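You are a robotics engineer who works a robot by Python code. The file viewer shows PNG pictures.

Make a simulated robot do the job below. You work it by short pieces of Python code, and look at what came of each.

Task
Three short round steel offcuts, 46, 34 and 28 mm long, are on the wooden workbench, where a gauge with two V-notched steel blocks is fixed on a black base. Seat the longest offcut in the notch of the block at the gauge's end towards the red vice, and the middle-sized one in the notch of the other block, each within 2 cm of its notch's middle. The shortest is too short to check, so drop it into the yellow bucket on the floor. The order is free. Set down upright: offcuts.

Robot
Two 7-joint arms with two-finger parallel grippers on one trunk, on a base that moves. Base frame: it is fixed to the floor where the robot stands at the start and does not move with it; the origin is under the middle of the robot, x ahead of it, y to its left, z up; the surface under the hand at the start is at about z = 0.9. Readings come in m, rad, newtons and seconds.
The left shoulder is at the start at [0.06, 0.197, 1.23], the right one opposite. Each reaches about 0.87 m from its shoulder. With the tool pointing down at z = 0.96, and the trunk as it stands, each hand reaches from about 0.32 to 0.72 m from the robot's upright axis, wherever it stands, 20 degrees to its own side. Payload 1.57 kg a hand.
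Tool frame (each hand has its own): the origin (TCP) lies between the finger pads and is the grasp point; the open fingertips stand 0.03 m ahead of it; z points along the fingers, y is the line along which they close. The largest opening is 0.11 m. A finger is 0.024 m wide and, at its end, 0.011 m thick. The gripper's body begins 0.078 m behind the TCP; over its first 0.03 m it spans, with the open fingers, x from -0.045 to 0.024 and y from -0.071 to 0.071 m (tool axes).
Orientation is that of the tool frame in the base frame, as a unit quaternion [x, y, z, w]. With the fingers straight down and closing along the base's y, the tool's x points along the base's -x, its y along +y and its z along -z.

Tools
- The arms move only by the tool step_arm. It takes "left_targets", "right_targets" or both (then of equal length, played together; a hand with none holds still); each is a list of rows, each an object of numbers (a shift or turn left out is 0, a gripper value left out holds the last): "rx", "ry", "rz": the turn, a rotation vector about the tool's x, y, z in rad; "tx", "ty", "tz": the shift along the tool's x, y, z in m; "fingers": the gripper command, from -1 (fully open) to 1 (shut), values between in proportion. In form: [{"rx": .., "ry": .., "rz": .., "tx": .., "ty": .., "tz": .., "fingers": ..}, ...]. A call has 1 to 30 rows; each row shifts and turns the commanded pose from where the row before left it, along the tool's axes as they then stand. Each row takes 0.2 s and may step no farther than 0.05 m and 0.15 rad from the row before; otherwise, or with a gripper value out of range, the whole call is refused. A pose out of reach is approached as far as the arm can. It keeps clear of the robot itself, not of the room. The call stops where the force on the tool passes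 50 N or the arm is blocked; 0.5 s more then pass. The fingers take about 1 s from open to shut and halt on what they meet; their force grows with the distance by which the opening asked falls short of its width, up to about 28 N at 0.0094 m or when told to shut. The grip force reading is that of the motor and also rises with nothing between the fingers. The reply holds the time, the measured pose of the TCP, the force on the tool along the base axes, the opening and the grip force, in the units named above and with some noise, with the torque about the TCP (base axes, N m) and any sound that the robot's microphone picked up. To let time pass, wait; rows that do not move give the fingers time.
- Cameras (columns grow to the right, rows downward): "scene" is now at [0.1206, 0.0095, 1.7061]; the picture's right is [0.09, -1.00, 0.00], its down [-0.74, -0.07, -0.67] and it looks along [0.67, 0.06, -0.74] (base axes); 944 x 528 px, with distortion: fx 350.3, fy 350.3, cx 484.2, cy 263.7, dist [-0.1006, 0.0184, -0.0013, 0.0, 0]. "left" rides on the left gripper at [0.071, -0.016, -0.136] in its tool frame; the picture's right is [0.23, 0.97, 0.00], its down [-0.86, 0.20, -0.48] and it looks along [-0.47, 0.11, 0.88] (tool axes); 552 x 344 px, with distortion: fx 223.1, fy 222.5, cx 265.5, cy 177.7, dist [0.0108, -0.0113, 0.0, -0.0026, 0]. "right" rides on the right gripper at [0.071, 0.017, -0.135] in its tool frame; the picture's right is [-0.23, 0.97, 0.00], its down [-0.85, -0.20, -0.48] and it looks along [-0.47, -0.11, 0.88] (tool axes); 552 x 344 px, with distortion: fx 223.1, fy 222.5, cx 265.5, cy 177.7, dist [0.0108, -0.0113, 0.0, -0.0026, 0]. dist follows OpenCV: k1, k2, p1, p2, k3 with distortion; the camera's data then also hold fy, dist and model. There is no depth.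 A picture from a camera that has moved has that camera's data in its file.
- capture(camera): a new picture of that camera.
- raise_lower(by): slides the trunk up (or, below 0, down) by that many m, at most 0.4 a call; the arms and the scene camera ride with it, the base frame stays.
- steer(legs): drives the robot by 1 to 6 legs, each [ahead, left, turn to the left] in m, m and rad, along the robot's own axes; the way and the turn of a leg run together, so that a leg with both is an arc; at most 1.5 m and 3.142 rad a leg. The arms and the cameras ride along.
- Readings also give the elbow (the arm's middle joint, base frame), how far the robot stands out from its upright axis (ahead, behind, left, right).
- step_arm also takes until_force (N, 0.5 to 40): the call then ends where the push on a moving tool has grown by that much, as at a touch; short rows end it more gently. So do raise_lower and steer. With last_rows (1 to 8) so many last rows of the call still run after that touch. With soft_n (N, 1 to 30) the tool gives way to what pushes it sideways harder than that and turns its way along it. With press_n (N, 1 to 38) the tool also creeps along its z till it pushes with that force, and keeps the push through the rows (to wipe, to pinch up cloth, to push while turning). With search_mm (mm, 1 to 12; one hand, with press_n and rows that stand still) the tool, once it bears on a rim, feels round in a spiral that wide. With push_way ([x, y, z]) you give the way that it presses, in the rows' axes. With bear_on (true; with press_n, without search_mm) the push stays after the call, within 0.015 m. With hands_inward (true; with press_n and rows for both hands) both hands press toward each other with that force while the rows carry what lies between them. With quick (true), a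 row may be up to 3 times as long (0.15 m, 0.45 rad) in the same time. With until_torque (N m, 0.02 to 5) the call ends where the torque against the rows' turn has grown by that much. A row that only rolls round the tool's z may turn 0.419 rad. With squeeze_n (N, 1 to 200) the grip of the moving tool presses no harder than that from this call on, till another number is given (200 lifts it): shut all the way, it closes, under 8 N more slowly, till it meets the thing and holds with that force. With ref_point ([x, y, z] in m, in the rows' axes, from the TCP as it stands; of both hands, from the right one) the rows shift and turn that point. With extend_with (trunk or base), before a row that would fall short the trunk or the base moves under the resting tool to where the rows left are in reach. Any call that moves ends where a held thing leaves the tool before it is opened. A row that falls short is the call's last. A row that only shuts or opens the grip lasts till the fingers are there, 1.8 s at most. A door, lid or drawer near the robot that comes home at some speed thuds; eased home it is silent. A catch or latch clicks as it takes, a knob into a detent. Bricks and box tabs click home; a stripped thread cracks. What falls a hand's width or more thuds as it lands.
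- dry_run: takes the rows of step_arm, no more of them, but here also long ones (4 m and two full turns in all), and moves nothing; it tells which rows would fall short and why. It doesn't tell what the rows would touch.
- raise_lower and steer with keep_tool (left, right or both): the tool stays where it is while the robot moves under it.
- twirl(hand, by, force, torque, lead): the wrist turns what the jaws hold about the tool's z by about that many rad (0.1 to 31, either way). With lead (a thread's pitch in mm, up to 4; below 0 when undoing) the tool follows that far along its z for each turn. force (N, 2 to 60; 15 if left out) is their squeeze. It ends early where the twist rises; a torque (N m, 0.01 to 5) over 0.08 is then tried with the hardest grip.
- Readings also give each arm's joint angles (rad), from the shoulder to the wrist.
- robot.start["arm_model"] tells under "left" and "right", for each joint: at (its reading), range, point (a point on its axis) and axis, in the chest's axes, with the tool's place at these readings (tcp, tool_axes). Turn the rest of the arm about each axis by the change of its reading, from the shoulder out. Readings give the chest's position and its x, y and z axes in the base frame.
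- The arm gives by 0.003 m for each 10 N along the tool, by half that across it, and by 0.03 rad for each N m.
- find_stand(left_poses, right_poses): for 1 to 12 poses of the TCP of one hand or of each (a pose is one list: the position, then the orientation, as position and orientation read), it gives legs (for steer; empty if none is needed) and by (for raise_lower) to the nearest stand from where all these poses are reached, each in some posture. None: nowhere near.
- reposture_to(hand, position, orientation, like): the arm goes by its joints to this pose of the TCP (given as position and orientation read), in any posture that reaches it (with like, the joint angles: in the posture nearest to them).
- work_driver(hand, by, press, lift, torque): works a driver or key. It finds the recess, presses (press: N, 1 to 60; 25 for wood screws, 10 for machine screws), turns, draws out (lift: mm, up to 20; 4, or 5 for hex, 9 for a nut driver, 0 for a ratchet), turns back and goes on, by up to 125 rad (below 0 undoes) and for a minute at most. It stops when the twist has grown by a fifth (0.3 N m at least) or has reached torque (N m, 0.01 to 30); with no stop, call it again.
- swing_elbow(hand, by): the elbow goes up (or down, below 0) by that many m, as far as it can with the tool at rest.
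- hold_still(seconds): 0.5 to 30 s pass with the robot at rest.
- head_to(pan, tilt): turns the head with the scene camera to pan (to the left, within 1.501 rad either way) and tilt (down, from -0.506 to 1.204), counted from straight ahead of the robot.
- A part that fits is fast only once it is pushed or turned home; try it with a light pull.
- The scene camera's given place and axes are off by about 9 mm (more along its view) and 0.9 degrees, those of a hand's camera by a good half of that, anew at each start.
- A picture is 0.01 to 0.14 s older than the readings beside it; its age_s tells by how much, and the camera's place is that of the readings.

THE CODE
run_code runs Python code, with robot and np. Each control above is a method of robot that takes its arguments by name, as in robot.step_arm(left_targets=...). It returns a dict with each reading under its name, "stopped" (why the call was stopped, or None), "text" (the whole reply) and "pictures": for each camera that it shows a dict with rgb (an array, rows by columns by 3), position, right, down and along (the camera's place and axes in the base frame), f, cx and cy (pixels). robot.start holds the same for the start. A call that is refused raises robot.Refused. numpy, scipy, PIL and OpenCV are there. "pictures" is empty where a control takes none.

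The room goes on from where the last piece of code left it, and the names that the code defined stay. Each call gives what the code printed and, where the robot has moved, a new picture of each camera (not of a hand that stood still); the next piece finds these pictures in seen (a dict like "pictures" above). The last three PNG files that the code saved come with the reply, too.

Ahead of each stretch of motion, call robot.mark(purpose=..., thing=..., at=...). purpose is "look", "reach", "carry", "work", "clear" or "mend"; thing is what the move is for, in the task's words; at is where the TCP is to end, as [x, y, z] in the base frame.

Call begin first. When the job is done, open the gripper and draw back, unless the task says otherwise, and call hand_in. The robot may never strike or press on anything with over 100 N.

Request:
begin()

```text
The code runs in /workdir/runs/start0.
clock: 0.0
left_position: [0.4891, 0.3245, 1.2413]
left_orientation: [0.0, 1.0, 0.0, -0.001]
left_contact_force: [0.4, 0.4, 0.0]
left_wrist_torque: [0.01, -0.03, 0.02]
left_finger_gap: 0.1099
left_grip_force: 0.1
left_joint angles: [0.269, 0.332, -0.024, 1.433, 0.009, 1.375, -0.293]
left_elbow: [0.1932, 0.2357, 1.5102]
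right_position: [0.45, -0.0357, 1.2333]
right_orientation: [0.0, 1.0, -0.001, -0.001]
right_contact_force: [0.1, -0.7, -0.2]
right_wrist_torque: [-0.01, -0.02, 0.0]
right_finger_gap: 0.1098
right_grip_force: 0.0
right_joint angles: [-0.403, 0.244, -0.012, 1.58, 0.003, 1.316, 0.389]
right_elbow: [0.1602, -0.1557, 1.5236]
trunk travel left (down, up): [-0.725, 0.265]
robot x, y, heading: [0.0033, 0.0003, -0.003]
stands out: [0.536, 0.29, 0.396, 0.284]
chest position: [0.0024, 0.0029, 1.2288]
chest axes: [[1.0, 0.0, -0.0021], [0.0, 1.0, -0.0009], [0.0021, 0.0009, 1.0]]
head pan, tilt: [0.091, 0.836]
at 0 s; pictures: scene, right, left
```

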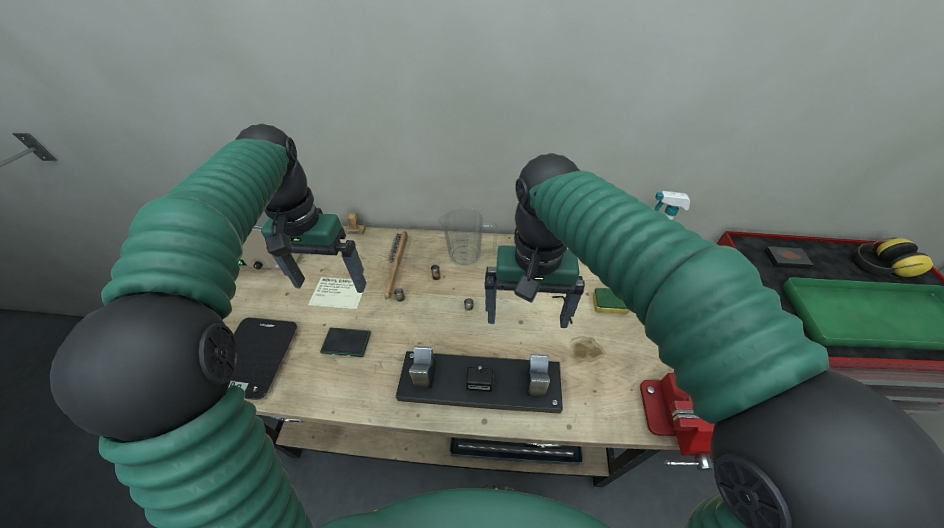

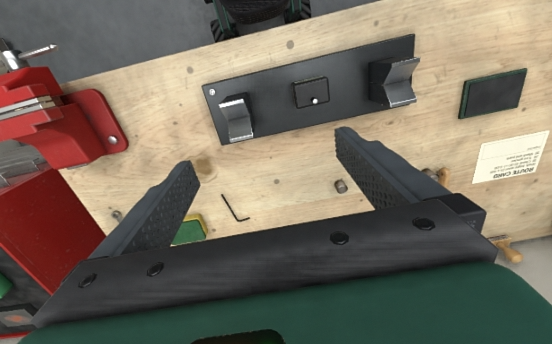

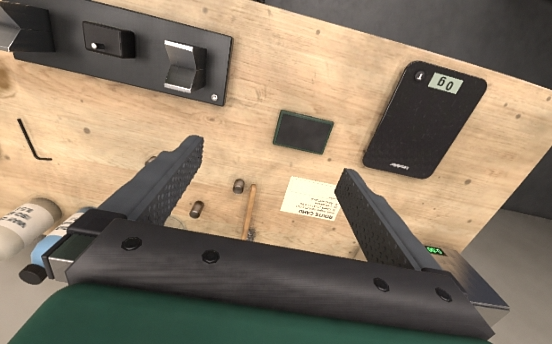

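```python
import cv2, numpy as np
from PIL import Image
S=robot.start
print(S.keys())
for k,p in S['pictures'].items():
    print(k,{kk:(vv if kk!='rgb' else vv.shape) for kk,vv in p.items()})
print(S['arm_model'])
def crop(p,x0,y0,x1,y1,s,name):
    im=Image.fromarray(p['rgb'][y0:y1,x0:x1]).resize(((x1-x0)*s,(y1-y0)*s),Image.BICUBIC); im.save(name)
crop(S['pictures']['scene'],360,200,600,430,5,'a.png')
crop(S['pictures']['right'],180,0,470,220,4,'b.png')
crop(S['pictures']['left'],0,0,340,260,4,'c.png')
```

```text
dict_keys(['stopped', 'text', 'clock', 'left_position', 'left_orientation', 'left_contact_force', 'left_wrist_torque', 'left_finger_gap', 'left_grip_force', 'left_joint angles', 'left_elbow', 'right_position', 'right_orientation', 'right_contact_force', 'right_wrist_torque', 'right_finger_gap', 'right_grip_force', 'right_joint angles', 'right_elbow', 'trunk travel left (down, up)', 'robot x, y, heading', 'stands out', 'chest position', 'chest axes', 'head pan, tilt', 'pictures', 'arm_model'])
scene {'position': array([0.1206, 0.0095, 1.7061]), 'right': array([ 9.060e-02, -9.959e-01,  7.000e-04]), 'down': array([-0.7408, -0.0679, -0.6682]), 'along': array([ 0.6655,  0.06  , -0.7439]), 'f': 350.3, 'cx': 484.2, 'cy': 263.7, 'fy': 350.3, 'dist': array([-0.1006,  0.0184, -0.0013,  0.    ,  0.    ]), 'model': 'radial', 'age_s': 0.091, 'rgb': (528, 944, 3)}
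right {'position': array([ 0.3772, -0.0182,  1.3714]), 'right': array([ 0.2265,  0.974 , -0.0015]), 'down': array([ 0.856 , -0.1983,  0.4774]), 'along': array([ 0.4647, -0.1094, -0.8787]), 'f': 223.1, 'cx': 265.5, 'cy': 177.7, 'fy': 222.5, 'dist': array([ 0.0108, -0.0113,  0.    , -0.0026,  0.    ]), 'model': 'radial', 'age_s': 0.081, 'rgb': (344, 552, 3)}
left {'position': array([0.42  , 0.3085, 1.3781]), 'right': array([-2.268e-01,  9.740e-01,  8.000e-04]), 'down': array([0.8562, 0.1989, 0.4768]), 'along': array([ 0.4642,  0.1088, -0.8791]), 'f': 223.1, 'cx': 265.5, 'cy': 177.7, 'fy': 222.5, 'dist': array([ 0.0108, -0.0113,  0.    , -0.0026,  0.    ]), 'model': 'radial', 'age_s': 0.093, 'rgb': (344, 552, 3)}
{'left': {'at': [0.26808, 0.33214, -0.02531, 1.43257, 0.00855, 1.37567, -0.29356], 'range': [[-2.25147, 2.25147], [-0.31416, 2.70526], [-2.56563, 2.56563], [0.03491, 2.56563], [-2.86234, 2.86234], [-2.00713, 2.00713], [-3.00197, 3.00197]], 'point': [[0.0577, 0.1961, -0.0987], [0.0575, 0.1961, 0.0013], [0.0866, 0.204, 0.0894], [0.1867, 0.2324, 0.2836], [0.2863, 0.2622, 0.2996], [0.4839, 0.3219, 0.2595], [0.4842, 0.322, 0.1895]], 'axis': [[-0.0021, -0.0009, 1.0], [-0.2648, 0.9643, 0.0003], [-0.3125, -0.0855, -0.9461], [-0.2878, 0.9576, 0.0085], [-0.9397, -0.2841, 0.1905], [-0.2894, 0.9572, 0.0001], [-0.0033, -0.0011, 1.0]], 'slides': [False, False, False, False, False, False, False], 'tcp': [0.4847, 0.3222, 0.0165], 'tool_axes': [[-1.0, 0.0, -0.0033], [0.0, 1.0, 0.0011], [0.0033, 0.0011, -1.0]]}, 'right': {'at': [-0.40247, 0.24382, -0.01134, 1.58022, 0.00279, 1.3165, 0.39008], 'range': [[-2.25147, 2.25147], [-0.31416, 2.70526], [-2.56563, 2.56563], [0.03491, 2.56563], [-2.86234, 2.86234], [-2.00713, 2.00713], [-3.00197, 3.00197]], 'point': [[0.0577, -0.1982, -0.0991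], [0.0575, -0.1983, 0.0009], [0.078, -0.1896, 0.0914], [0.1577, -0.1561, 0.294], [0.2545, -0.1161, 0.3038], [0.4429, -0.0385, 0.2516], [0.4431, -0.0384, 0.1816]], 'axis': [[0.0021, 0.0009, -1.0], [-0.3918, 0.9201, 0.0], [0.2201, 0.0937, 0.971], [-0.3816, 0.9243, -0.0027], [0.8956, 0.369, -0.2483], [-0.381, 0.9246, 0.0], [0.0032, 0.0013, -1.0]], 'slides': [False, False, False, False, False, False, False], 'tcp': [0.4437, -0.0382, 0.0086], 'tool_axes': [[-1.0, -0.0008, -0.0032], [-0.0008, 1.0, 0.0013], [0.0032, 0.0013, -1.0]]}}
at 0 s; pictures: a.png, b.png, c.png
```

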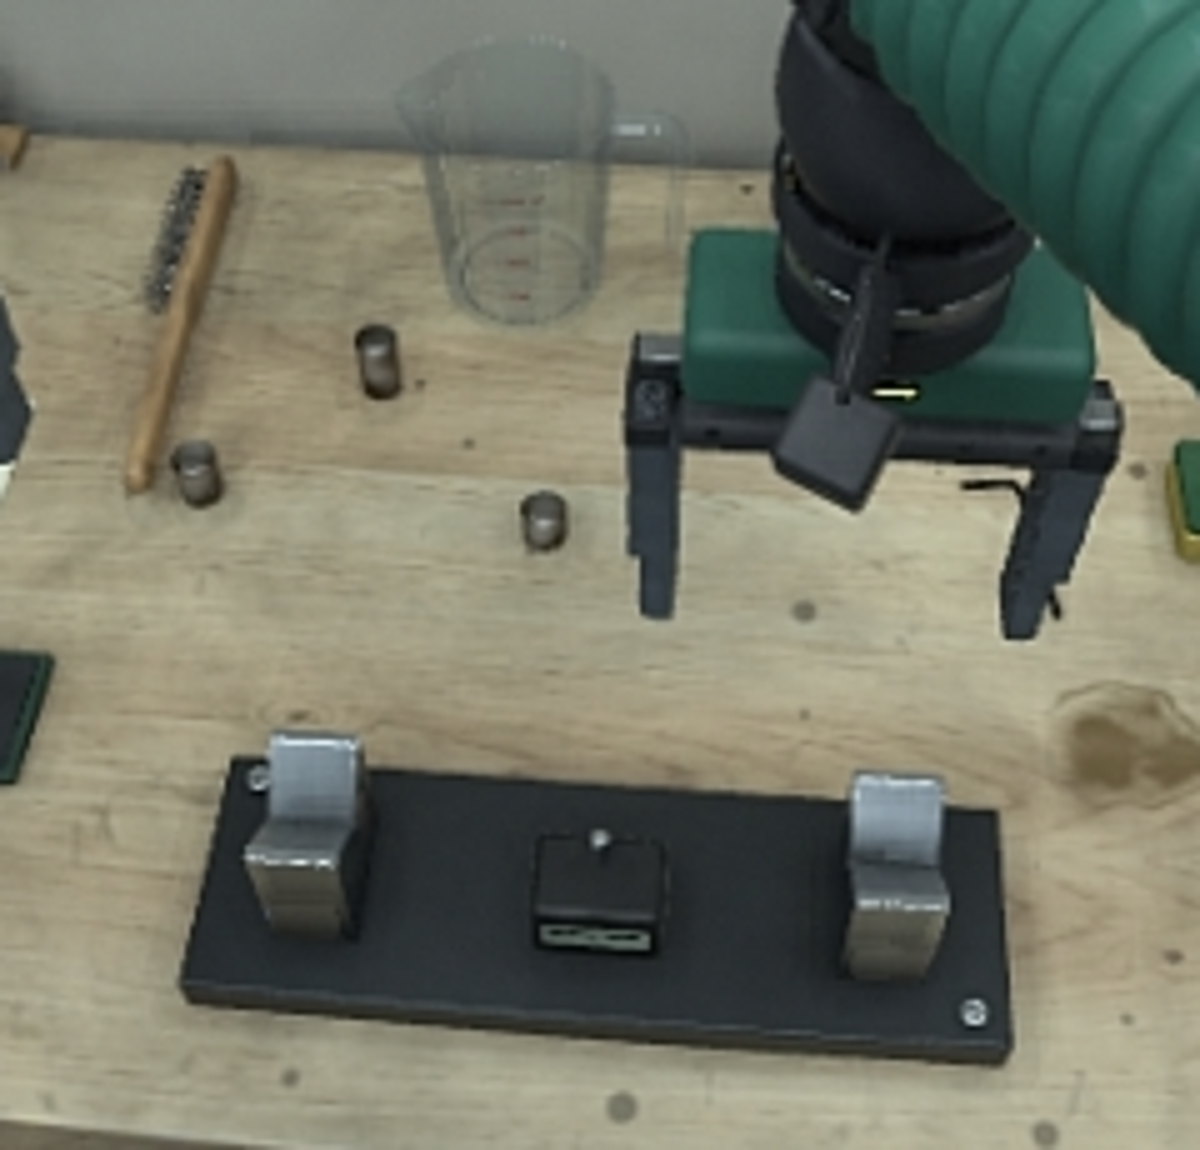

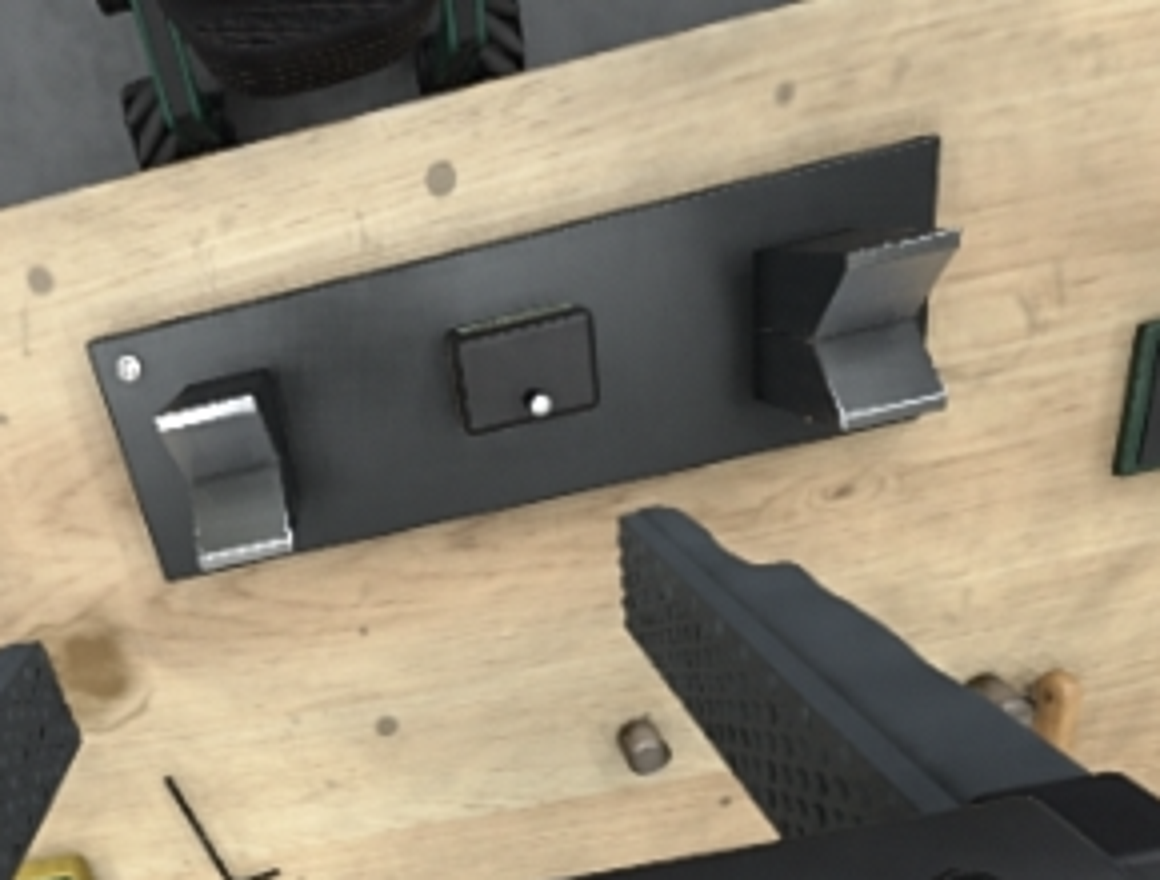

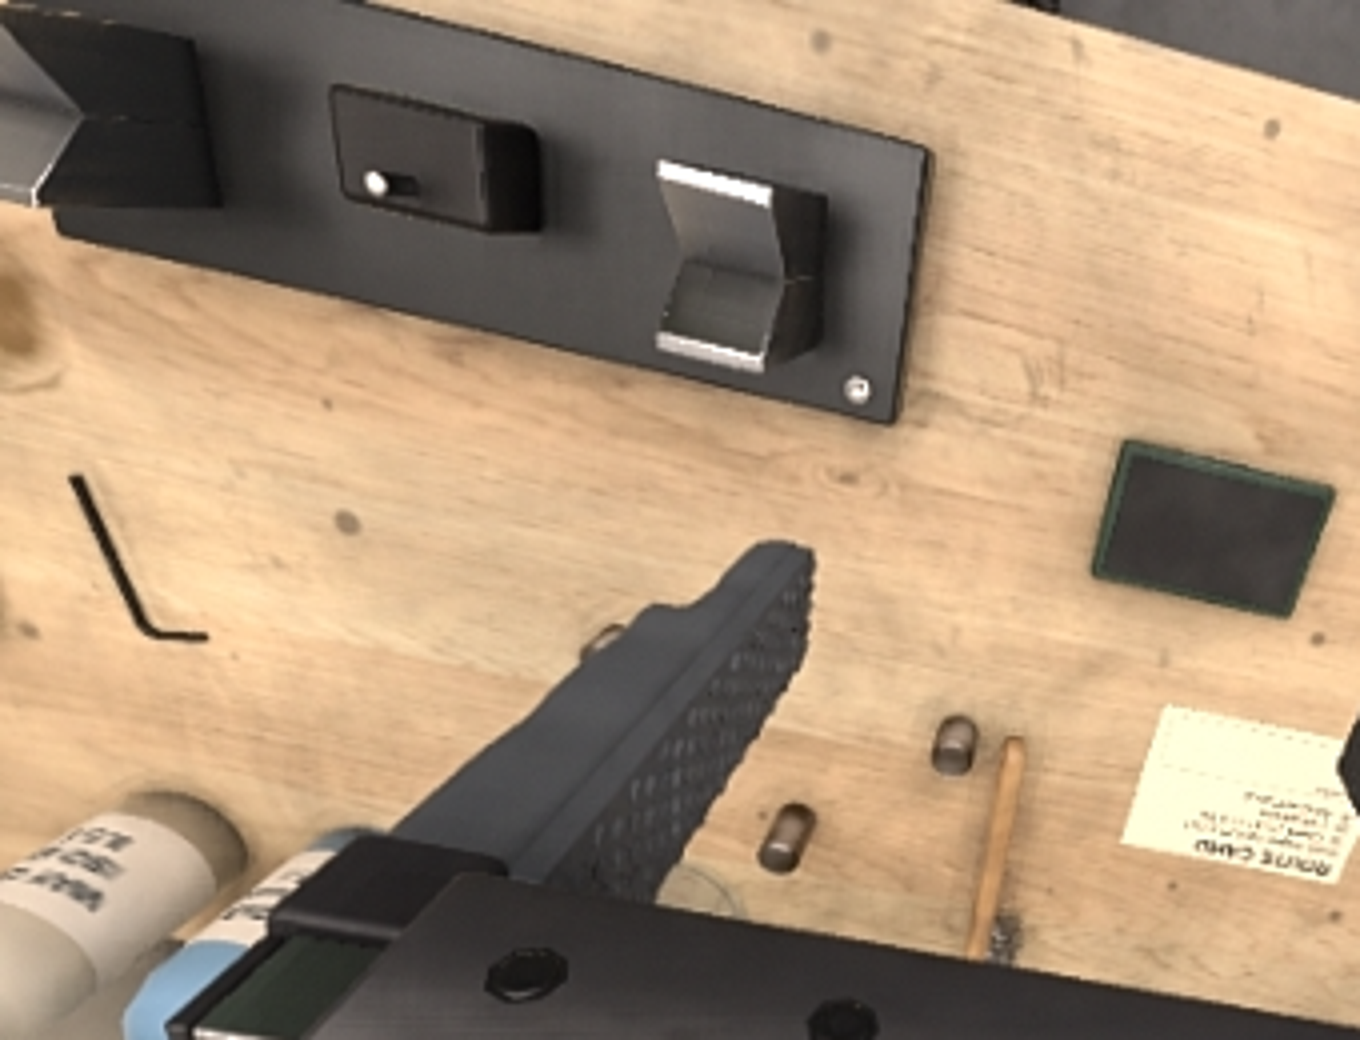

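```python
from scipy.spatial.transform import Rotation as Rot
from scipy.optimize import least_squares
np.set_printoptions(precision=4,suppress=True)
def Kof(p): return np.array([[p['f'],0,p['cx']],[0,p.get('fy',p['f']),p['cy']],[0,0,1.]])
def Rof(p): return np.stack([p['right'],p['down'],p['along']],1)
def ray(p,u,v):
    n=cv2.undistortPointsIter(np.array([[[u,v]]],float),Kof(p),np.array(p['dist'],float),None,None,(3,50,1e-9))[0,0]
    d=Rof(p)@np.array([n[0],n[1],1.]); return np.array(p['position']),d/np.linalg.norm(d)
def onz(p,u,v,z):
    o,d=ray(p,u,v); return o+d*(z-o[2])/d[2]
def proj(p,X):
    X=np.atleast_2d(X); Xc=(X-np.array(p['position']))@Rof(p)
    return cv2.projectPoints(Xc.astype(float),np.zeros(3),np.zeros(3),Kof(p),np.array(p['dist'],float))[0][:,0]
def tri(obs):
    A=np.zeros((3,3));b=np.zeros(3);rs=[ray(*o) for o in obs]
    for o,d in rs:
        M=np.eye(3)-np.outer(d,d);A+=M;b+=M@o
    X=np.linalg.solve(A,b)
    return X,[round(float(np.linalg.norm(np.cross(X-o,d))),4) for o,d in rs]
P0=S['pictures']; sc,rc,lc=P0['scene'],P0['right'],P0['left']
def A(x,y): return (sc,360+(x+.5)/5-.5,200+(y+.5)/5-.5)
def B(x,y): return (rc,180+(x+.5)/4-.5,(y+.5)/4-.5)
def C(x,y): return (lc,(x+.5)/4-.5,(y+.5)/4-.5)
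pts={'knot1':[A(804,610),B(386,726),C(347,521)],
'knot2':[A(621,1107),B(440,178)],
'knot3':[A(290,1077),B(785,93),C(821,41)],
'knot4':[A(1045,1134),B(40,280)],
'dot':[A(804,714),B(363,631),C(327,403)],
'screwR':[A(973,1012),B(128,367)],
'screwL':[A(259,777),C(857,388)],
'probe':[A(600,838),B(540,404),C(376,182)],
'Lb near-left':[A(247,858),B(960,231),C(772,188)],
'Lb near-right':[A(338,864),B(848,254),C(660,161)],
'Lb far-left':[A(272,733),B(945,407),C(762,371)],
'Lb far-right':[A(358,736),B(843,429),C(657,349)],
'Lb V left':[A(268,818),B(918,320),C(783,281)],
'Lb V right':[A(355,823),B(812,341),C(683,260)],
'Rb near-left':[A(857,906),B(250,397)],
'Rb near-right':[A(947,909),B(157,417)],
'Rb far-left':[A(854,773),B(292,550),C(37,205)],
'Rb far-right':[A(943,776),B(202,570)],
'Rb V left':[A(851,862),B(279,462),C(83,117)],
'Rb V right':[A(938,867),B(192,480)],
'base near-left':[A(181,985),B(938,136),C(926,148)],
'base near-right':[A(1011,1046),B(89,343)],
'base far-right':[A(998,811),B(167,579),C(56,232)],
'base far-left':[A(233,759),C(892,422)],
'far top':[A(376,340),C(780,853)],
'left top':[A(193,458),C(953,757)],
'near top':[A(544,508),B(648,755)],
}
for k,o in pts.items():
    print(k,*tri(o))
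```

```text
knot1 [ 0.6522 -0.0492  0.8827] [0.006, 0.0061, 0.0008]
knot2 [0.3682 0.0302 0.9044] [0.0022, 0.0022]
knot3 [0.3719 0.1871 0.8854] [0.0015, 0.0022, 0.0013]
knot4 [ 0.3662 -0.1539  0.925 ] [0.0022, 0.0022]
dot [ 0.5863 -0.05    0.8833] [0.0053, 0.0056, 0.0013]
screwR [ 0.4075 -0.12    0.9538] [0.0029, 0.0029]
screwL [0.5101 0.226  0.9127] [0.0008, 0.0008]
probe [0.4625 0.0489 0.977 ] [0.0016, 0.0031, 0.0022]
Lb near-left [0.4302 0.2018 0.997 ] [0.0018, 0.0018, 0.0015]
Lb near-right [0.4303 0.1618 0.9972] [0.0016, 0.0028, 0.0021]
Lb far-left [0.4942 0.2033 0.9949] [0.0026, 0.0011, 0.0028]
Lb far-right [0.4947 0.163  0.9967] [0.0017, 0.0016, 0.0032]
Lb V left [0.4626 0.2025 0.9722] [0.0022, 0.0014, 0.002]
Lb V right [0.4636 0.1621 0.9702] [0.0006, 0.0021, 0.0027]
Rb near-left [ 0.4235 -0.0628  1.0179] [0.0029, 0.0029]
Rb near-right [ 0.421  -0.0976  1.028 ] [0.0023, 0.0023]
Rb far-left [ 0.4948 -0.0644  0.9966] [0.0041, 0.0049, 0.0026]
Rb far-right [ 0.4797 -0.0975  1.0318] [0.0033, 0.0033]
Rb V left [ 0.4636 -0.0646  0.9702] [0.0028, 0.0048, 0.003]
Rb V right [ 0.4516 -0.0982  1.0011] [0.0022, 0.0022]
base near-left [0.4022 0.2421 0.9086] [0.0016, 0.0017, 0.0012]
base near-right [ 0.395  -0.1356  0.9493] [0.0017, 0.0017]
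base far-right [ 0.523  -0.1444  0.9108] [0.005, 0.007, 0.0025]
base far-left [0.524  0.2439 0.9028] [0.0014, 0.0014]
far top [0.7881 0.2158 0.9323] [0.003, 0.003]
left top [0.7063 0.3085 0.9137] [0.0038, 0.0038]
near top [0.733  0.1123 0.8485] [0.0003, 0.0003]
at 0 s; pictures: none, as the robot has not moved
```

```python
robot.mark(purpose="look",thing="yellow bucket",at=list(S['left_position']))
r=robot.head_to(pan=1.3,tilt=0.85)
print(r['text'])
```

```text
clock: 1.8
left_position: [0.489, 0.3246, 1.241]
left_orientation: [0.0, 1.0, -0.001, -0.002]
left_contact_force: [0.3, -0.2, 0.2]
left_wrist_torque: [0.01, 0.0, 0.01]
left_finger_gap: 0.1099
left_grip_force: 0.1
left_joint angles: [0.269, 0.333, -0.024, 1.431, 0.009, 1.377, -0.295]
left_elbow: [0.1932, 0.2357, 1.5102]
right_position: [0.4501, -0.0358, 1.2335]
right_orientation: [0.0, 1.0, -0.002, -0.001]
right_contact_force: [-0.1, -0.5, -1.6]
right_wrist_torque: [0.02, -0.02, -0.01]
right_finger_gap: 0.1098
right_grip_force: 0.1
right_joint angles: [-0.403, 0.244, -0.012, 1.578, 0.002, 1.319, 0.391]
right_elbow: [0.1602, -0.1557, 1.5236]
trunk travel left (down, up): [-0.725, 0.265]
robot x, y, heading: [0.0033, 0.0003, -0.003]
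stands out: [0.536, 0.29, 0.396, 0.284]
chest position: [0.0024, 0.003, 1.2288]
chest axes: [[1.0, 0.0, -0.0021], [0.0, 1.0, -0.001], [0.0021, 0.001, 1.0]]
head pan, tilt: [1.3, 0.852]
at 2 s; pictures: scene
```

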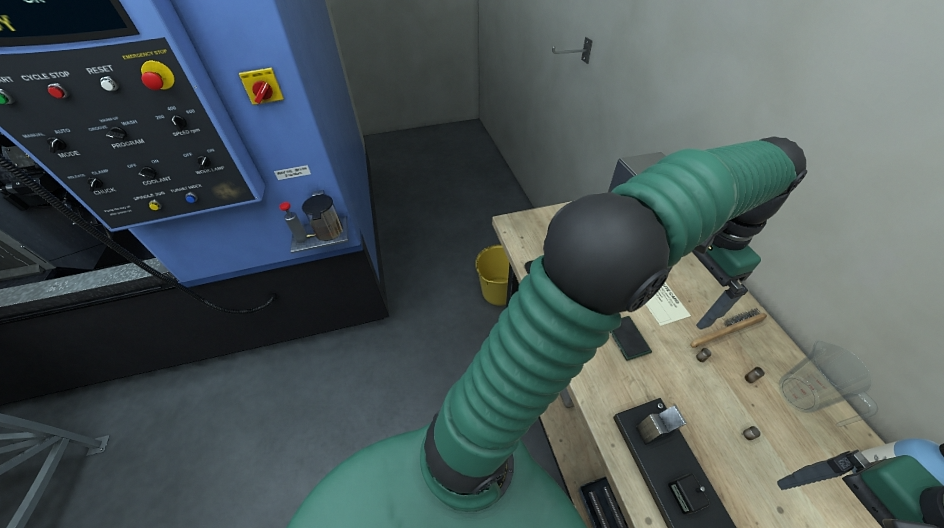

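```python
s1=seen['scene']
print({k:v for k,v in s1.items() if k!='rgb'})
crop(s1,440,190,580,330,7,'a.png')
crop(s1,600,320,820,528,5,'b.png')
print('bench corner',onz(s1,493,217,0.9), onz(s1,560,203,0.9), onz(s1,640,520,0.9))
print('lathe floor corner',onz(s1,388,317,0),onz(s1,0,403,0),onz(s1,376,180,0))
print('room corner',onz(s1,479,119,0))
print('bucket bottom',onz(s1,497,305,0),onz(s1,484,295,0))
for z in (0.2,0.25,0.3): print('rim',z,onz(s1,476,262,z),onz(s1,497,245,z),onz(s1,497,282,z))
print('rack foot',onz(s1,100,445,0))
```

```text
{'position': array([0.0567, 0.0851, 1.7049]), 'right': array([ 0.9635, -0.2677, -0.0017]), 'down': array([-0.2028, -0.7256, -0.6576]), 'along': array([ 0.1748,  0.634 , -0.7534]), 'f': 350.3, 'cx': 484.2, 'cy': 263.7, 'fy': 350.3, 'dist': array([-0.1006,  0.0184, -0.0013,  0.    ,  0.    ]), 'model': 'radial', 'age_s': 0.072}
bench corner [0.3301 0.9607 0.9   ] [0.5859 0.9696 0.9   ] [0.358  0.0413 0.9   ]
lathe floor corner [-0.1904  1.276   0.    ] [-2.3076  1.2553  0.    ] [-0.1677  2.6523  0.    ]
room corner [0.9328 3.4506 0.    ]
bucket bottom [0.4385 1.1897 0.    ] [0.3844 1.28   0.    ]
rim 0.2 [0.3641 1.3766 0.2   ] [0.5194 1.474  0.2   ] [0.4376 1.205  0.2   ]
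rim 0.25 [0.3539 1.3337 0.25  ] [0.504  1.4278 0.25  ] [0.425  1.1678 0.25  ]
rim 0.3 [0.3437 1.2908 0.3   ] [0.4886 1.3817 0.3   ] [0.4123 1.1306 0.3   ]
rack foot [-1.6688  0.8875 -0.    ]
at 2 s; pictures: a.png, b.png
```

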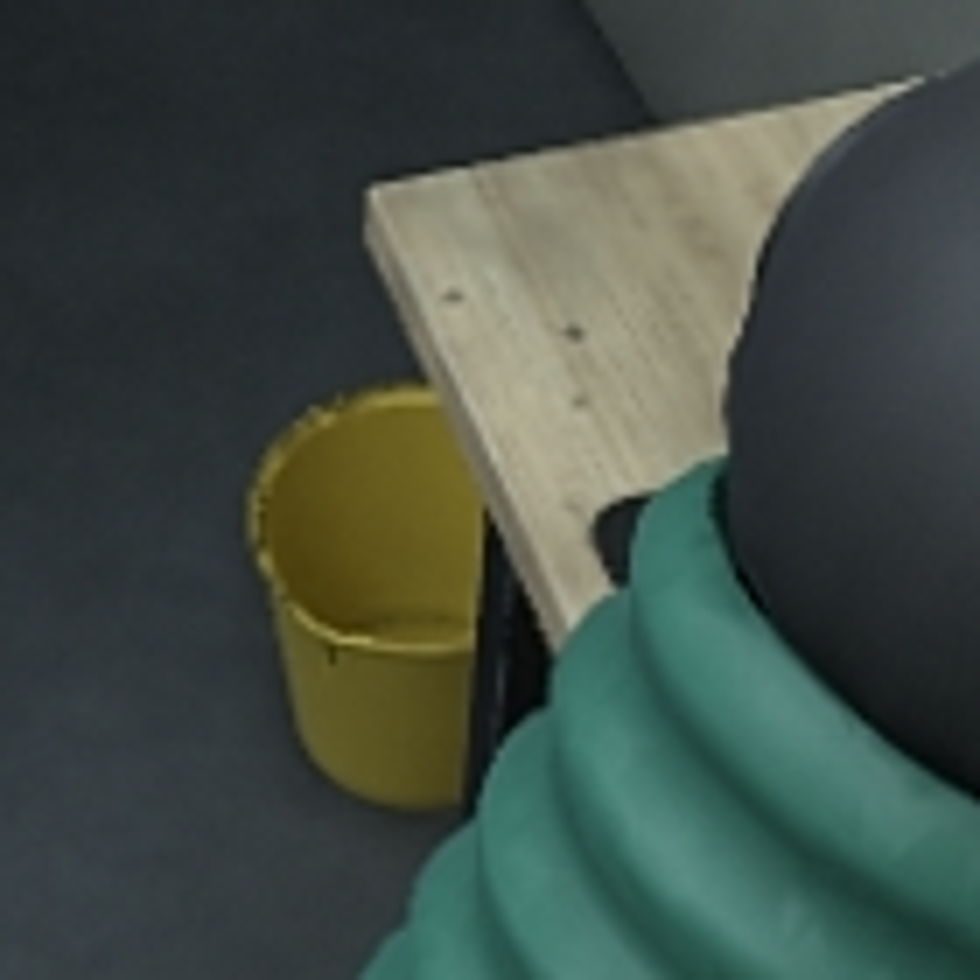

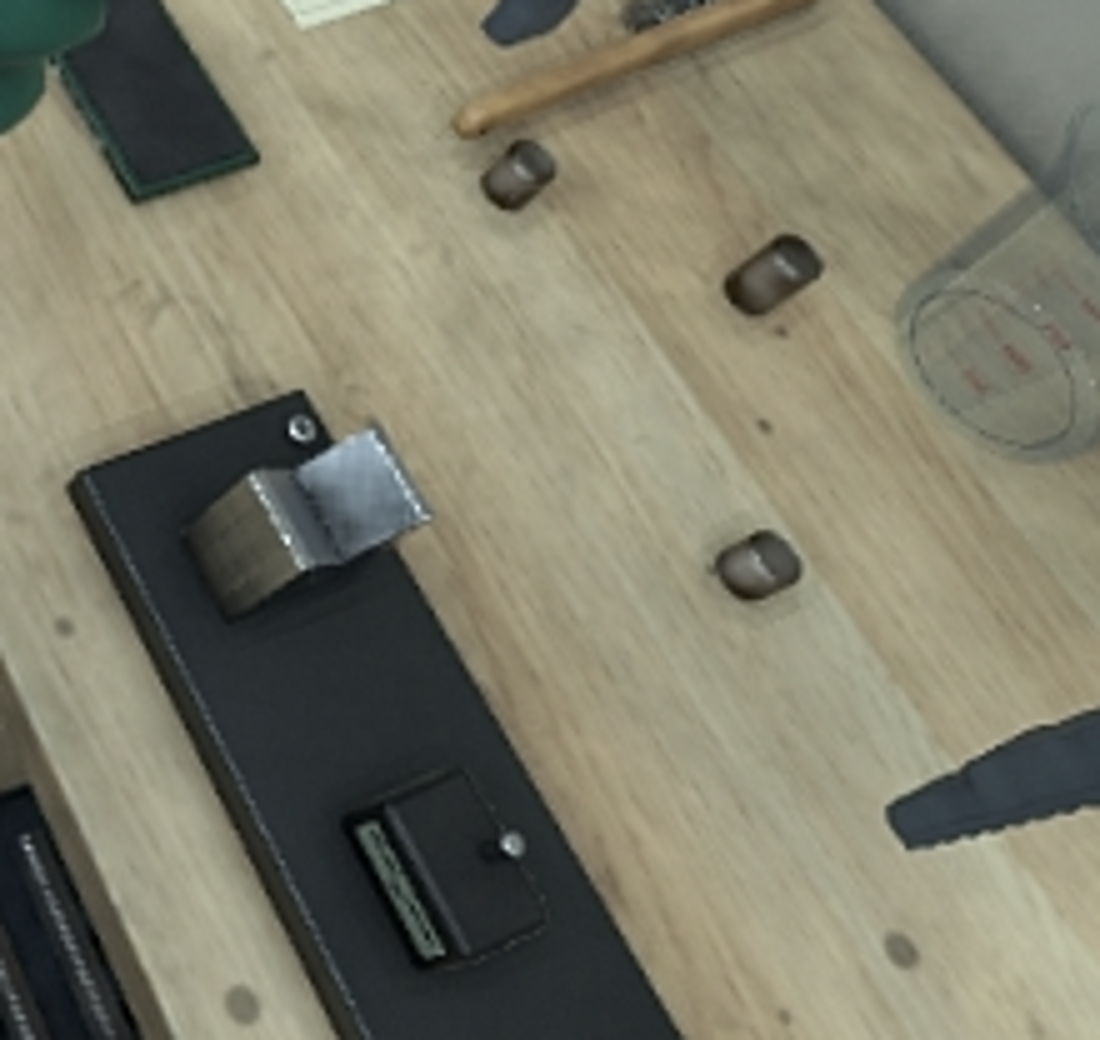

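```python
def D(x,y): return (s1,600+(x+.5)/5-.5,320+(y+.5)/5-.5)
sc['cam']='scene';s1['cam']='scene';rc['cam']='right';lc['cam']='left'
pts['knot1'].append(D(901,951)); pts['dot'].append(D(786,1016)); pts['knot3'].append(D(64,627)); pts['knot2'].append(D(241,1004))
pts['screwL'].append(D(301,430)); pts['probe'].append(D(512,844))
pts['Lb near-left'].append(D(250,474)); pts['Lb near-right'].append(D(304,570)); pts['Lb far-left'].append(D(378,424)); pts['Lb far-right'].append(D(432,517))
pts['Lb V left'].append(D(293,471));pts['Lb V right'].append(D(345,562))
pts['base near-left'].append(D(80,475)); pts['base far-left'].append(D(302,391))
pts['dot2']=[A(468,443),B(726,801),D(765,426)]
pts['dot3']=[A(420,383),C(764,817),D(782,331)]
pts['pad near-right']=[C(1127,441),D(137,197),(sc,365.0,355.8)]
pts['pad far-right']=[C(1093,574),D(259,155),A(53,655)]
for k in ('far top','left top','near top'): pts.pop(k)
onbench=['knot1','knot2','knot3','knot4','dot','dot2','dot3']
def corr(p,c):
    R=Rof(p); q=dict(p); q['position']=np.array(p['position'])+R@c[:3]
    R2=R@Rot.from_rotvec(c[3:]).as_matrix(); q['right'],q['down'],q['along']=R2[:,0],R2[:,1],R2[:,2]; return q
cams=['scene','left','right']
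SIG={'scene':np.array([.004,.004,.008,.009,.009,.009]),'left':np.array([.0025,.0025,.004,.005,.005,.005]),'right':np.array([.0025,.0025,.004,.005,.005,.005])}
def bundle(pts,onbench,extra=None,verbose=True):
    names=list(pts)
    X0=np.array([tri(pts[k])[0] for k in names])
    def res(x):
        c={k:x[6*i:6*i+6] for i,k in enumerate(cams)}; zb=x[18]; X=x[19:].reshape(-1,3); out=[]
        cache={}
        for k in cams: out+=list(c[k]/SIG[k])
        for k,Xk in zip(names,X):
            for (p,u,v) in pts[k]:
                if id(p) not in cache: cache[id(p)]=corr(p,c[p['cam']])
                out+=list((proj(cache[id(p)],Xk)[0]-[u,v])/0.5)
            if k in onbench: out.append((Xk[2]-zb)/0.0003)
        out.append((zb-0.9)/0.02)
        if extra: out+=extra(c,dict(zip(names,X)),zb)
        return np.array(out)
    x0=np.r_[np.zeros(18),0.9,X0.ravel()]
    s=least_squares(res,x0,loss='soft_l1',x_scale=0.003,f_scale=1.5)
    x=s.x; cov=np.linalg.inv(s.jac.T@s.jac); sd=np.sqrt(np.diag(cov))
    c={k:x[6*i:6*i+6] for i,k in enumerate(cams)}; X=dict(zip(names,x[19:].reshape(-1,3)))
    if verbose:
        print('zb',x[18],sd[18],'cost',s.cost); print(c)
        for i,k in enumerate(names):
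            print(k,X[k],sd[19+3*i:22+3*i],[round(float(np.linalg.norm(proj(corr(p,c[p['cam']]),X[k])[0]-[u,v])),1) for p,u,v in pts[k]])
    return c,X,x[18]
CAL,XP,ZB=bundle(pts,onbench)
```

```text
zb 0.9006132722129417 0.005282223759884077 cost 29.524205546223463
{'scene': array([-0.0016, -0.0052, -0.0063,  0.0003,  0.0074,  0.0102]), 'left': array([-0.0035, -0.0033, -0.0002,  0.0001, -0.0095, -0.0008]), 'right': array([ 0.0012,  0.0027,  0.005 ,  0.0014,  0.0102, -0.0054])}
knot1 [ 0.644  -0.0471  0.9006] [0.0046 0.0025 0.0053] [0.4, 0.4, 0.4, 0.1]
knot2 [0.3723 0.0317 0.9006] [0.0025 0.0014 0.0053] [0.2, 0.3, 0.1]
knot3 [0.3728 0.1837 0.9006] [0.0026 0.002  0.0053] [0.2, 0.3, 0.1, 0.1]
knot4 [ 0.3728 -0.1591  0.9006] [0.0026 0.002  0.0053] [0.2, 0.1]
dot [ 0.5807 -0.0481  0.9006] [0.0041 0.0022 0.0053] [0.4, 0.2, 0.4, 0.3]
screwR [ 0.4155 -0.1235  0.9334] [0.003  0.0022 0.0069] [0.2, 0.2]
screwL [0.5053 0.2209 0.9321] [0.0036 0.0025 0.0056] [0.4, 0.0, 0.3]
probe [0.461  0.0484 0.9898] [0.003  0.0017 0.0047] [0.1, 0.2, 0.1, 0.2]
Lb near-left [0.4298 0.1982 1.0092] [0.0028 0.0021 0.0045] [0.3, 0.2, 0.4, 0.2]
Lb near-right [0.4299 0.1592 1.0092] [0.0028 0.0019 0.0045] [0.7, 0.6, 0.3, 0.3]
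Lb far-left [0.4921 0.1989 1.0088] [0.0032 0.0023 0.0045] [0.7, 0.1, 0.2, 0.3]
Lb far-right [0.4922 0.1597 1.0096] [0.0032 0.0021 0.0045] [0.1, 0.3, 0.6, 0.3]
Lb V left [0.4611 0.1982 0.9862] [0.0031 0.0022 0.0047] [0.5, 0.7, 0.1, 0.4]
Lb V right [0.4621 0.159  0.9838] [0.0031 0.002  0.0047] [0.1, 0.4, 0.4, 0.1]
Rb near-left [ 0.4303 -0.0637  1.0067] [0.003  0.0018 0.0065] [0.2, 0.1]
Rb near-right [ 0.4291 -0.1002  1.0117] [0.003  0.0021 0.0064] [0.2, 0.1]
Rb far-left [ 0.4924 -0.0626  1.0085] [0.0033 0.0019 0.0047] [0.4, 0.2, 0.1]
Rb far-right [ 0.4927 -0.1016  1.0091] [0.0042 0.0025 0.0081] [0.1, 0.1]
Rb V left [ 0.462  -0.0626  0.9824] [0.0031 0.0019 0.005 ] [0.4, 0.4, 0.4]
Rb V right [ 0.4612 -0.1009  0.9826] [0.0036 0.0023 0.0075] [0.5, 0.3]
base near-left [0.4023 0.2371 0.9236] [0.0028 0.0023 0.0052] [0.3, 0.2, 0.1, 0.3]
base near-right [ 0.4025 -0.1396  0.9278] [0.0029 0.0023 0.0068] [0.4, 0.3]
base far-right [ 0.5197 -0.1409  0.9243] [0.0038 0.0025 0.0057] [0.2, 0.1, 0.1]
base far-left [0.5186 0.2378 0.9255] [0.0037 0.0026 0.0058] [0.2, 0.1, 0.3]
dot2 [0.745  0.1515 0.9006] [0.0055 0.0031 0.0053] [0.2, 0.2, 0.2]
dot3 [0.7888 0.187  0.9006] [0.0059 0.0033 0.0053] [0.1, 0.4, 0.3]
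pad near-right [0.5058 0.3538 0.9044] [0.004  0.0035 0.0071] [0.4, 0.6, 2.5]
pad far-right [0.578  0.354  0.9085] [0.0049 0.0038 0.0076] [0.1, 0.4, 0.4]
at 2 s; pictures: none, as the robot has not moved
```

```python
from scipy.spatial import ConvexHull
def cylpts(c,r,L,ax=(0,0,1),n=48):
    ax=np.array(ax,float);ax/=np.linalg.norm(ax);a=np.cross(ax,[1,0,0.1]);a/=np.linalg.norm(a);b=np.cross(ax,a)
    t=np.linspace(0,2*np.pi,n,endpoint=False);ring=r*(np.outer(np.cos(t),a)+np.outer(np.sin(t),b))
    return np.array(c)+ring, np.array(c)+ring+ax*L
def cc(p): return corr(p,CAL[p['cam']])
def render(q,c,r,L,x0,y0,w,h,ss=8,ax=(0,0,1)):
    uv=proj(q,np.vstack(cylpts(c,r,L,ax))); hull=uv[ConvexHull(uv).vertices]
    m=np.zeros((h*ss,w*ss),np.uint8)
    cv2.fillConvexPoly(m,np.round(((hull-[x0,y0]+.5)*ss-.5)*16).astype(np.int32),255,cv2.LINE_AA,4)
    return cv2.resize(m.astype(np.float32)/255,(w,h),interpolation=cv2.INTER_AREA)
def tile(p,X,polys,half=16,s=12):
    q=cc(p);u,v=proj(q,X)[0];x0,y0=int(u)-half,int(v)-half
    pad=cv2.copyMakeBorder(p['rgb'],300,300,300,300,cv2.BORDER_CONSTANT)
    im=cv2.resize(pad[y0+300:y0+300+2*half,x0+300:x0+300+2*half],None,fx=s,fy=s,interpolation=cv2.INTER_CUBIC)
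    for P in polys:
        uv=(proj(q,P)-[x0,y0]+.5)*s-.5
        cv2.polylines(im,[np.round(uv).astype(np.int32)],True,(255,0,0),1,cv2.LINE_AA)
    return im
g={'far':(onz(cc(sc),*A(379,362)[1:],ZB+.023),.046,[sc,s1,lc]),'left':(onz(cc(sc),*A(197,474)[1:],ZB+.017),.034,[sc,s1,lc]),'near':(onz(cc(sc),*A(544,520)[1:],ZB+.014),.028,[sc,s1,rc])}
OFF={};rows=[]
for k,(c0,L,views) in g.items():
    data=[]
    for p in views:
        q=cc(p);u,v=proj(q,c0)[0];x0,y0=int(u)-14,int(v)-14
        im=p['rgb'][y0:y0+28,x0:x0+28].astype(float)[...,:2].mean(2)
        bg=np.percentile(im,70); m=np.clip((bg*0.93-im)/(bg*0.42),0,1)
        from scipy import ndimage as ni
        lab,n=ni.label(m>0.4); l=max(range(1,n+1),key=lambda i:((lab==i)&(render(q,[c0[0],c0[1],ZB],.012,L,x0,y0,28,28)>.5)).sum())
        ys,xs=np.nonzero(lab==l); hull=np.zeros((28,28),np.uint8); cv2.fillConvexPoly(hull,cv2.convexHull(np.c_[xs,ys].astype(np.int32)),1)
        m=np.where(ni.binary_erosion(hull),1,m)*ni.binary_dilation(hull)
        data.append((q,x0,y0,m))
    f=lambda x:np.concatenate([(render(q,[x[0],x[1],ZB],x[2],x[3],x0,y0,28,28)-m).ravel() for q,x0,y0,m in data])
    from scipy.optimize import minimize
    x0_=np.array([c0[0],c0[1],.012,.036])
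    s=minimize(lambda x:(f(x)**2).sum(),x0_,method='Nelder-Mead',options=dict(initial_simplex=np.vstack([x0_,x0_+np.eye(4)*.003]),xatol=5e-5))
    print(k,s.x,s.fun); OFF[k]=s.x
    rows.append(np.hstack([tile(p,c0,cylpts([s.x[0],s.x[1],ZB],s.x[2],s.x[3])) for p in views]))
Image.fromarray(np.vstack(rows)).save('a.png')
print('brush end',tri([(cc(sc),*A(138,480)[1:]),(cc(s1),*D(468,122)[1:]),(cc(lc),*C(1013,748)[1:])]))
print('brush far',onz(cc(sc),*A(224,165)[1:],.915))
print('jug base',tri([(cc(sc),*A(526,272)[1:]),(cc(s1),*D(992,368)[1:])]), onz(cc(sc),*A(526,272)[1:],.905))
print('wall',onz(cc(sc),*A(400,148)[1:],.9))
print('front edge',onz(cc(sc),*A(100,1132)[1:],.9))
```

```text
far [0.7841 0.2089 0.0123 0.0436] 10.848826878938183
left [0.7028 0.3088 0.0202 0.0285] 223.8812029497347
near [0.6842 0.0993 0.0128 0.0232] 9.934233060131083
brush end (array([0.6899, 0.3328, 0.9189]), [0.0004, 0.0007, 0.0011])
brush far [0.9552 0.3455 0.915 ]
jug base (array([0.898 , 0.1352, 0.8859]), [0.0015, 0.0015]) [0.8818 0.1332 0.905 ]
wall [0.9967 0.234  0.9   ]
front edge [0.3398 0.2656 0.9   ]
at 2 s; pictures: a.png
```

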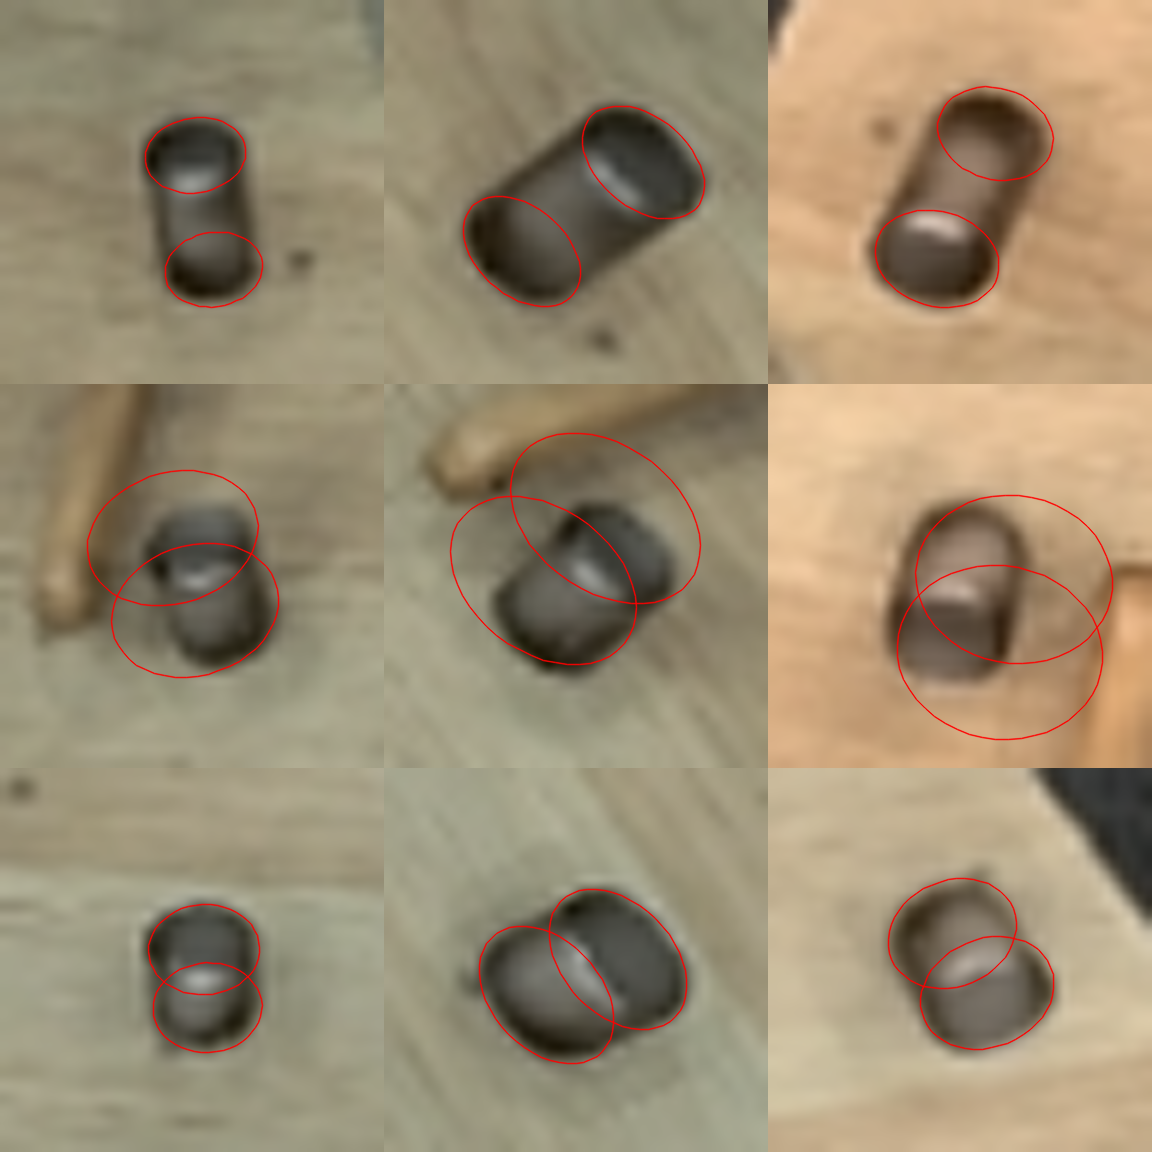

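```python
c0=g['left'][0];print(c0,g['far'][0],g['near'][0])
rows=[]
for k,L,xy in (('left',.034,c0[:2]),('far',.046,g['far'][0][:2]),('near',.028,g['near'][0][:2])):
    rows.append(np.hstack([tile(p,[xy[0],xy[1],ZB+L/2],cylpts([xy[0],xy[1],ZB],.012,L)) for p in g[k][2]]))
Image.fromarray(np.vstack(rows)).save('a.png')
crop(sc,240,400,720,528,3,'b.png')
crop(rc,170,0,370,70,6,'c.png')
q=cc(sc)
print('leg feet',onz(q,598,485,0),onz(q,297,456,0))
for z in (0.15,0.2,0.25,0.3): print('shelf',z,onz(q,440,462,z),onz(q,606,475,z),onz(cc(s1),560,470,z))
for z in (0.05,0.1,0.2,0.3): print('base',z,onz(cc(rc),216,42,z),onz(cc(rc),305,18,z),onz(cc(rc),255,23,z))
def Qof(yaw,tilt):
    # fingers down, closing along y; tilt leans the fingers forward, yaw turns about the vertical
    return Rot.from_euler('z',yaw)*Rot.from_euler('y',-tilt)*Rot.from_quat([0,1,0,0])
print(Qof(0,.3).as_matrix())
def pose(p,R): return list(map(float,p))+list(map(float,R.as_quat()))
fs=robot.find_stand(left_poses=[pose([.70,.297,.945],Qof(-1.57,0)),pose([.461,.179,1.04],Qof(0,0)),pose([.68,.099,.94],Qof(-.3,.25))],right_poses=[pose([.78,.207,.945],Qof(.3,.35)),pose([.455,-.082,1.04],Qof(0,.35))])
print(fs['text'])
```

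```text
[0.6975 0.3006 0.9176] [0.7841 0.2093 0.9236] [0.684  0.0999 0.9146]
leg feet [ 0.4055 -0.461   0.    ] [0.4043 0.8963 0.    ]
shelf 0.15 [0.4237 0.2164 0.15  ] [ 0.419  -0.4561  0.15  ] [0.4167 0.2535 0.15  ]
shelf 0.2 [0.414  0.2098 0.2   ] [ 0.4094 -0.4412  0.2   ] [0.4052 0.2482 0.2   ]
shelf 0.25 [0.4043 0.2033 0.25  ] [ 0.3999 -0.4263  0.25  ] [0.3936 0.2428 0.25  ]
shelf 0.3 [0.3946 0.1967 0.3   ] [ 0.3903 -0.4113  0.3   ] [0.382  0.2374 0.3   ]
base 0.05 [ 0.2658 -0.2396  0.05  ] [0.263  0.2123 0.05  ] [ 0.2308 -0.0288  0.05  ]
base 0.1 [ 0.2702 -0.2312  0.1   ] [0.2675 0.2035 0.1   ] [ 0.2365 -0.0284  0.1   ]
base 0.2 [ 0.279  -0.2144  0.2   ] [0.2765 0.1861 0.2   ] [ 0.248  -0.0276  0.2   ]
base 0.3 [ 0.2878 -0.1976  0.3   ] [0.2856 0.1686 0.3   ] [ 0.2595 -0.0268  0.3   ]
[[-0.9553  0.      0.2955]
 [ 0.      1.      0.    ]
 [-0.2955  0.     -0.9553]]
legs: None
by: None
at 2 s; pictures: scene, a.png, b.png, c.png
```

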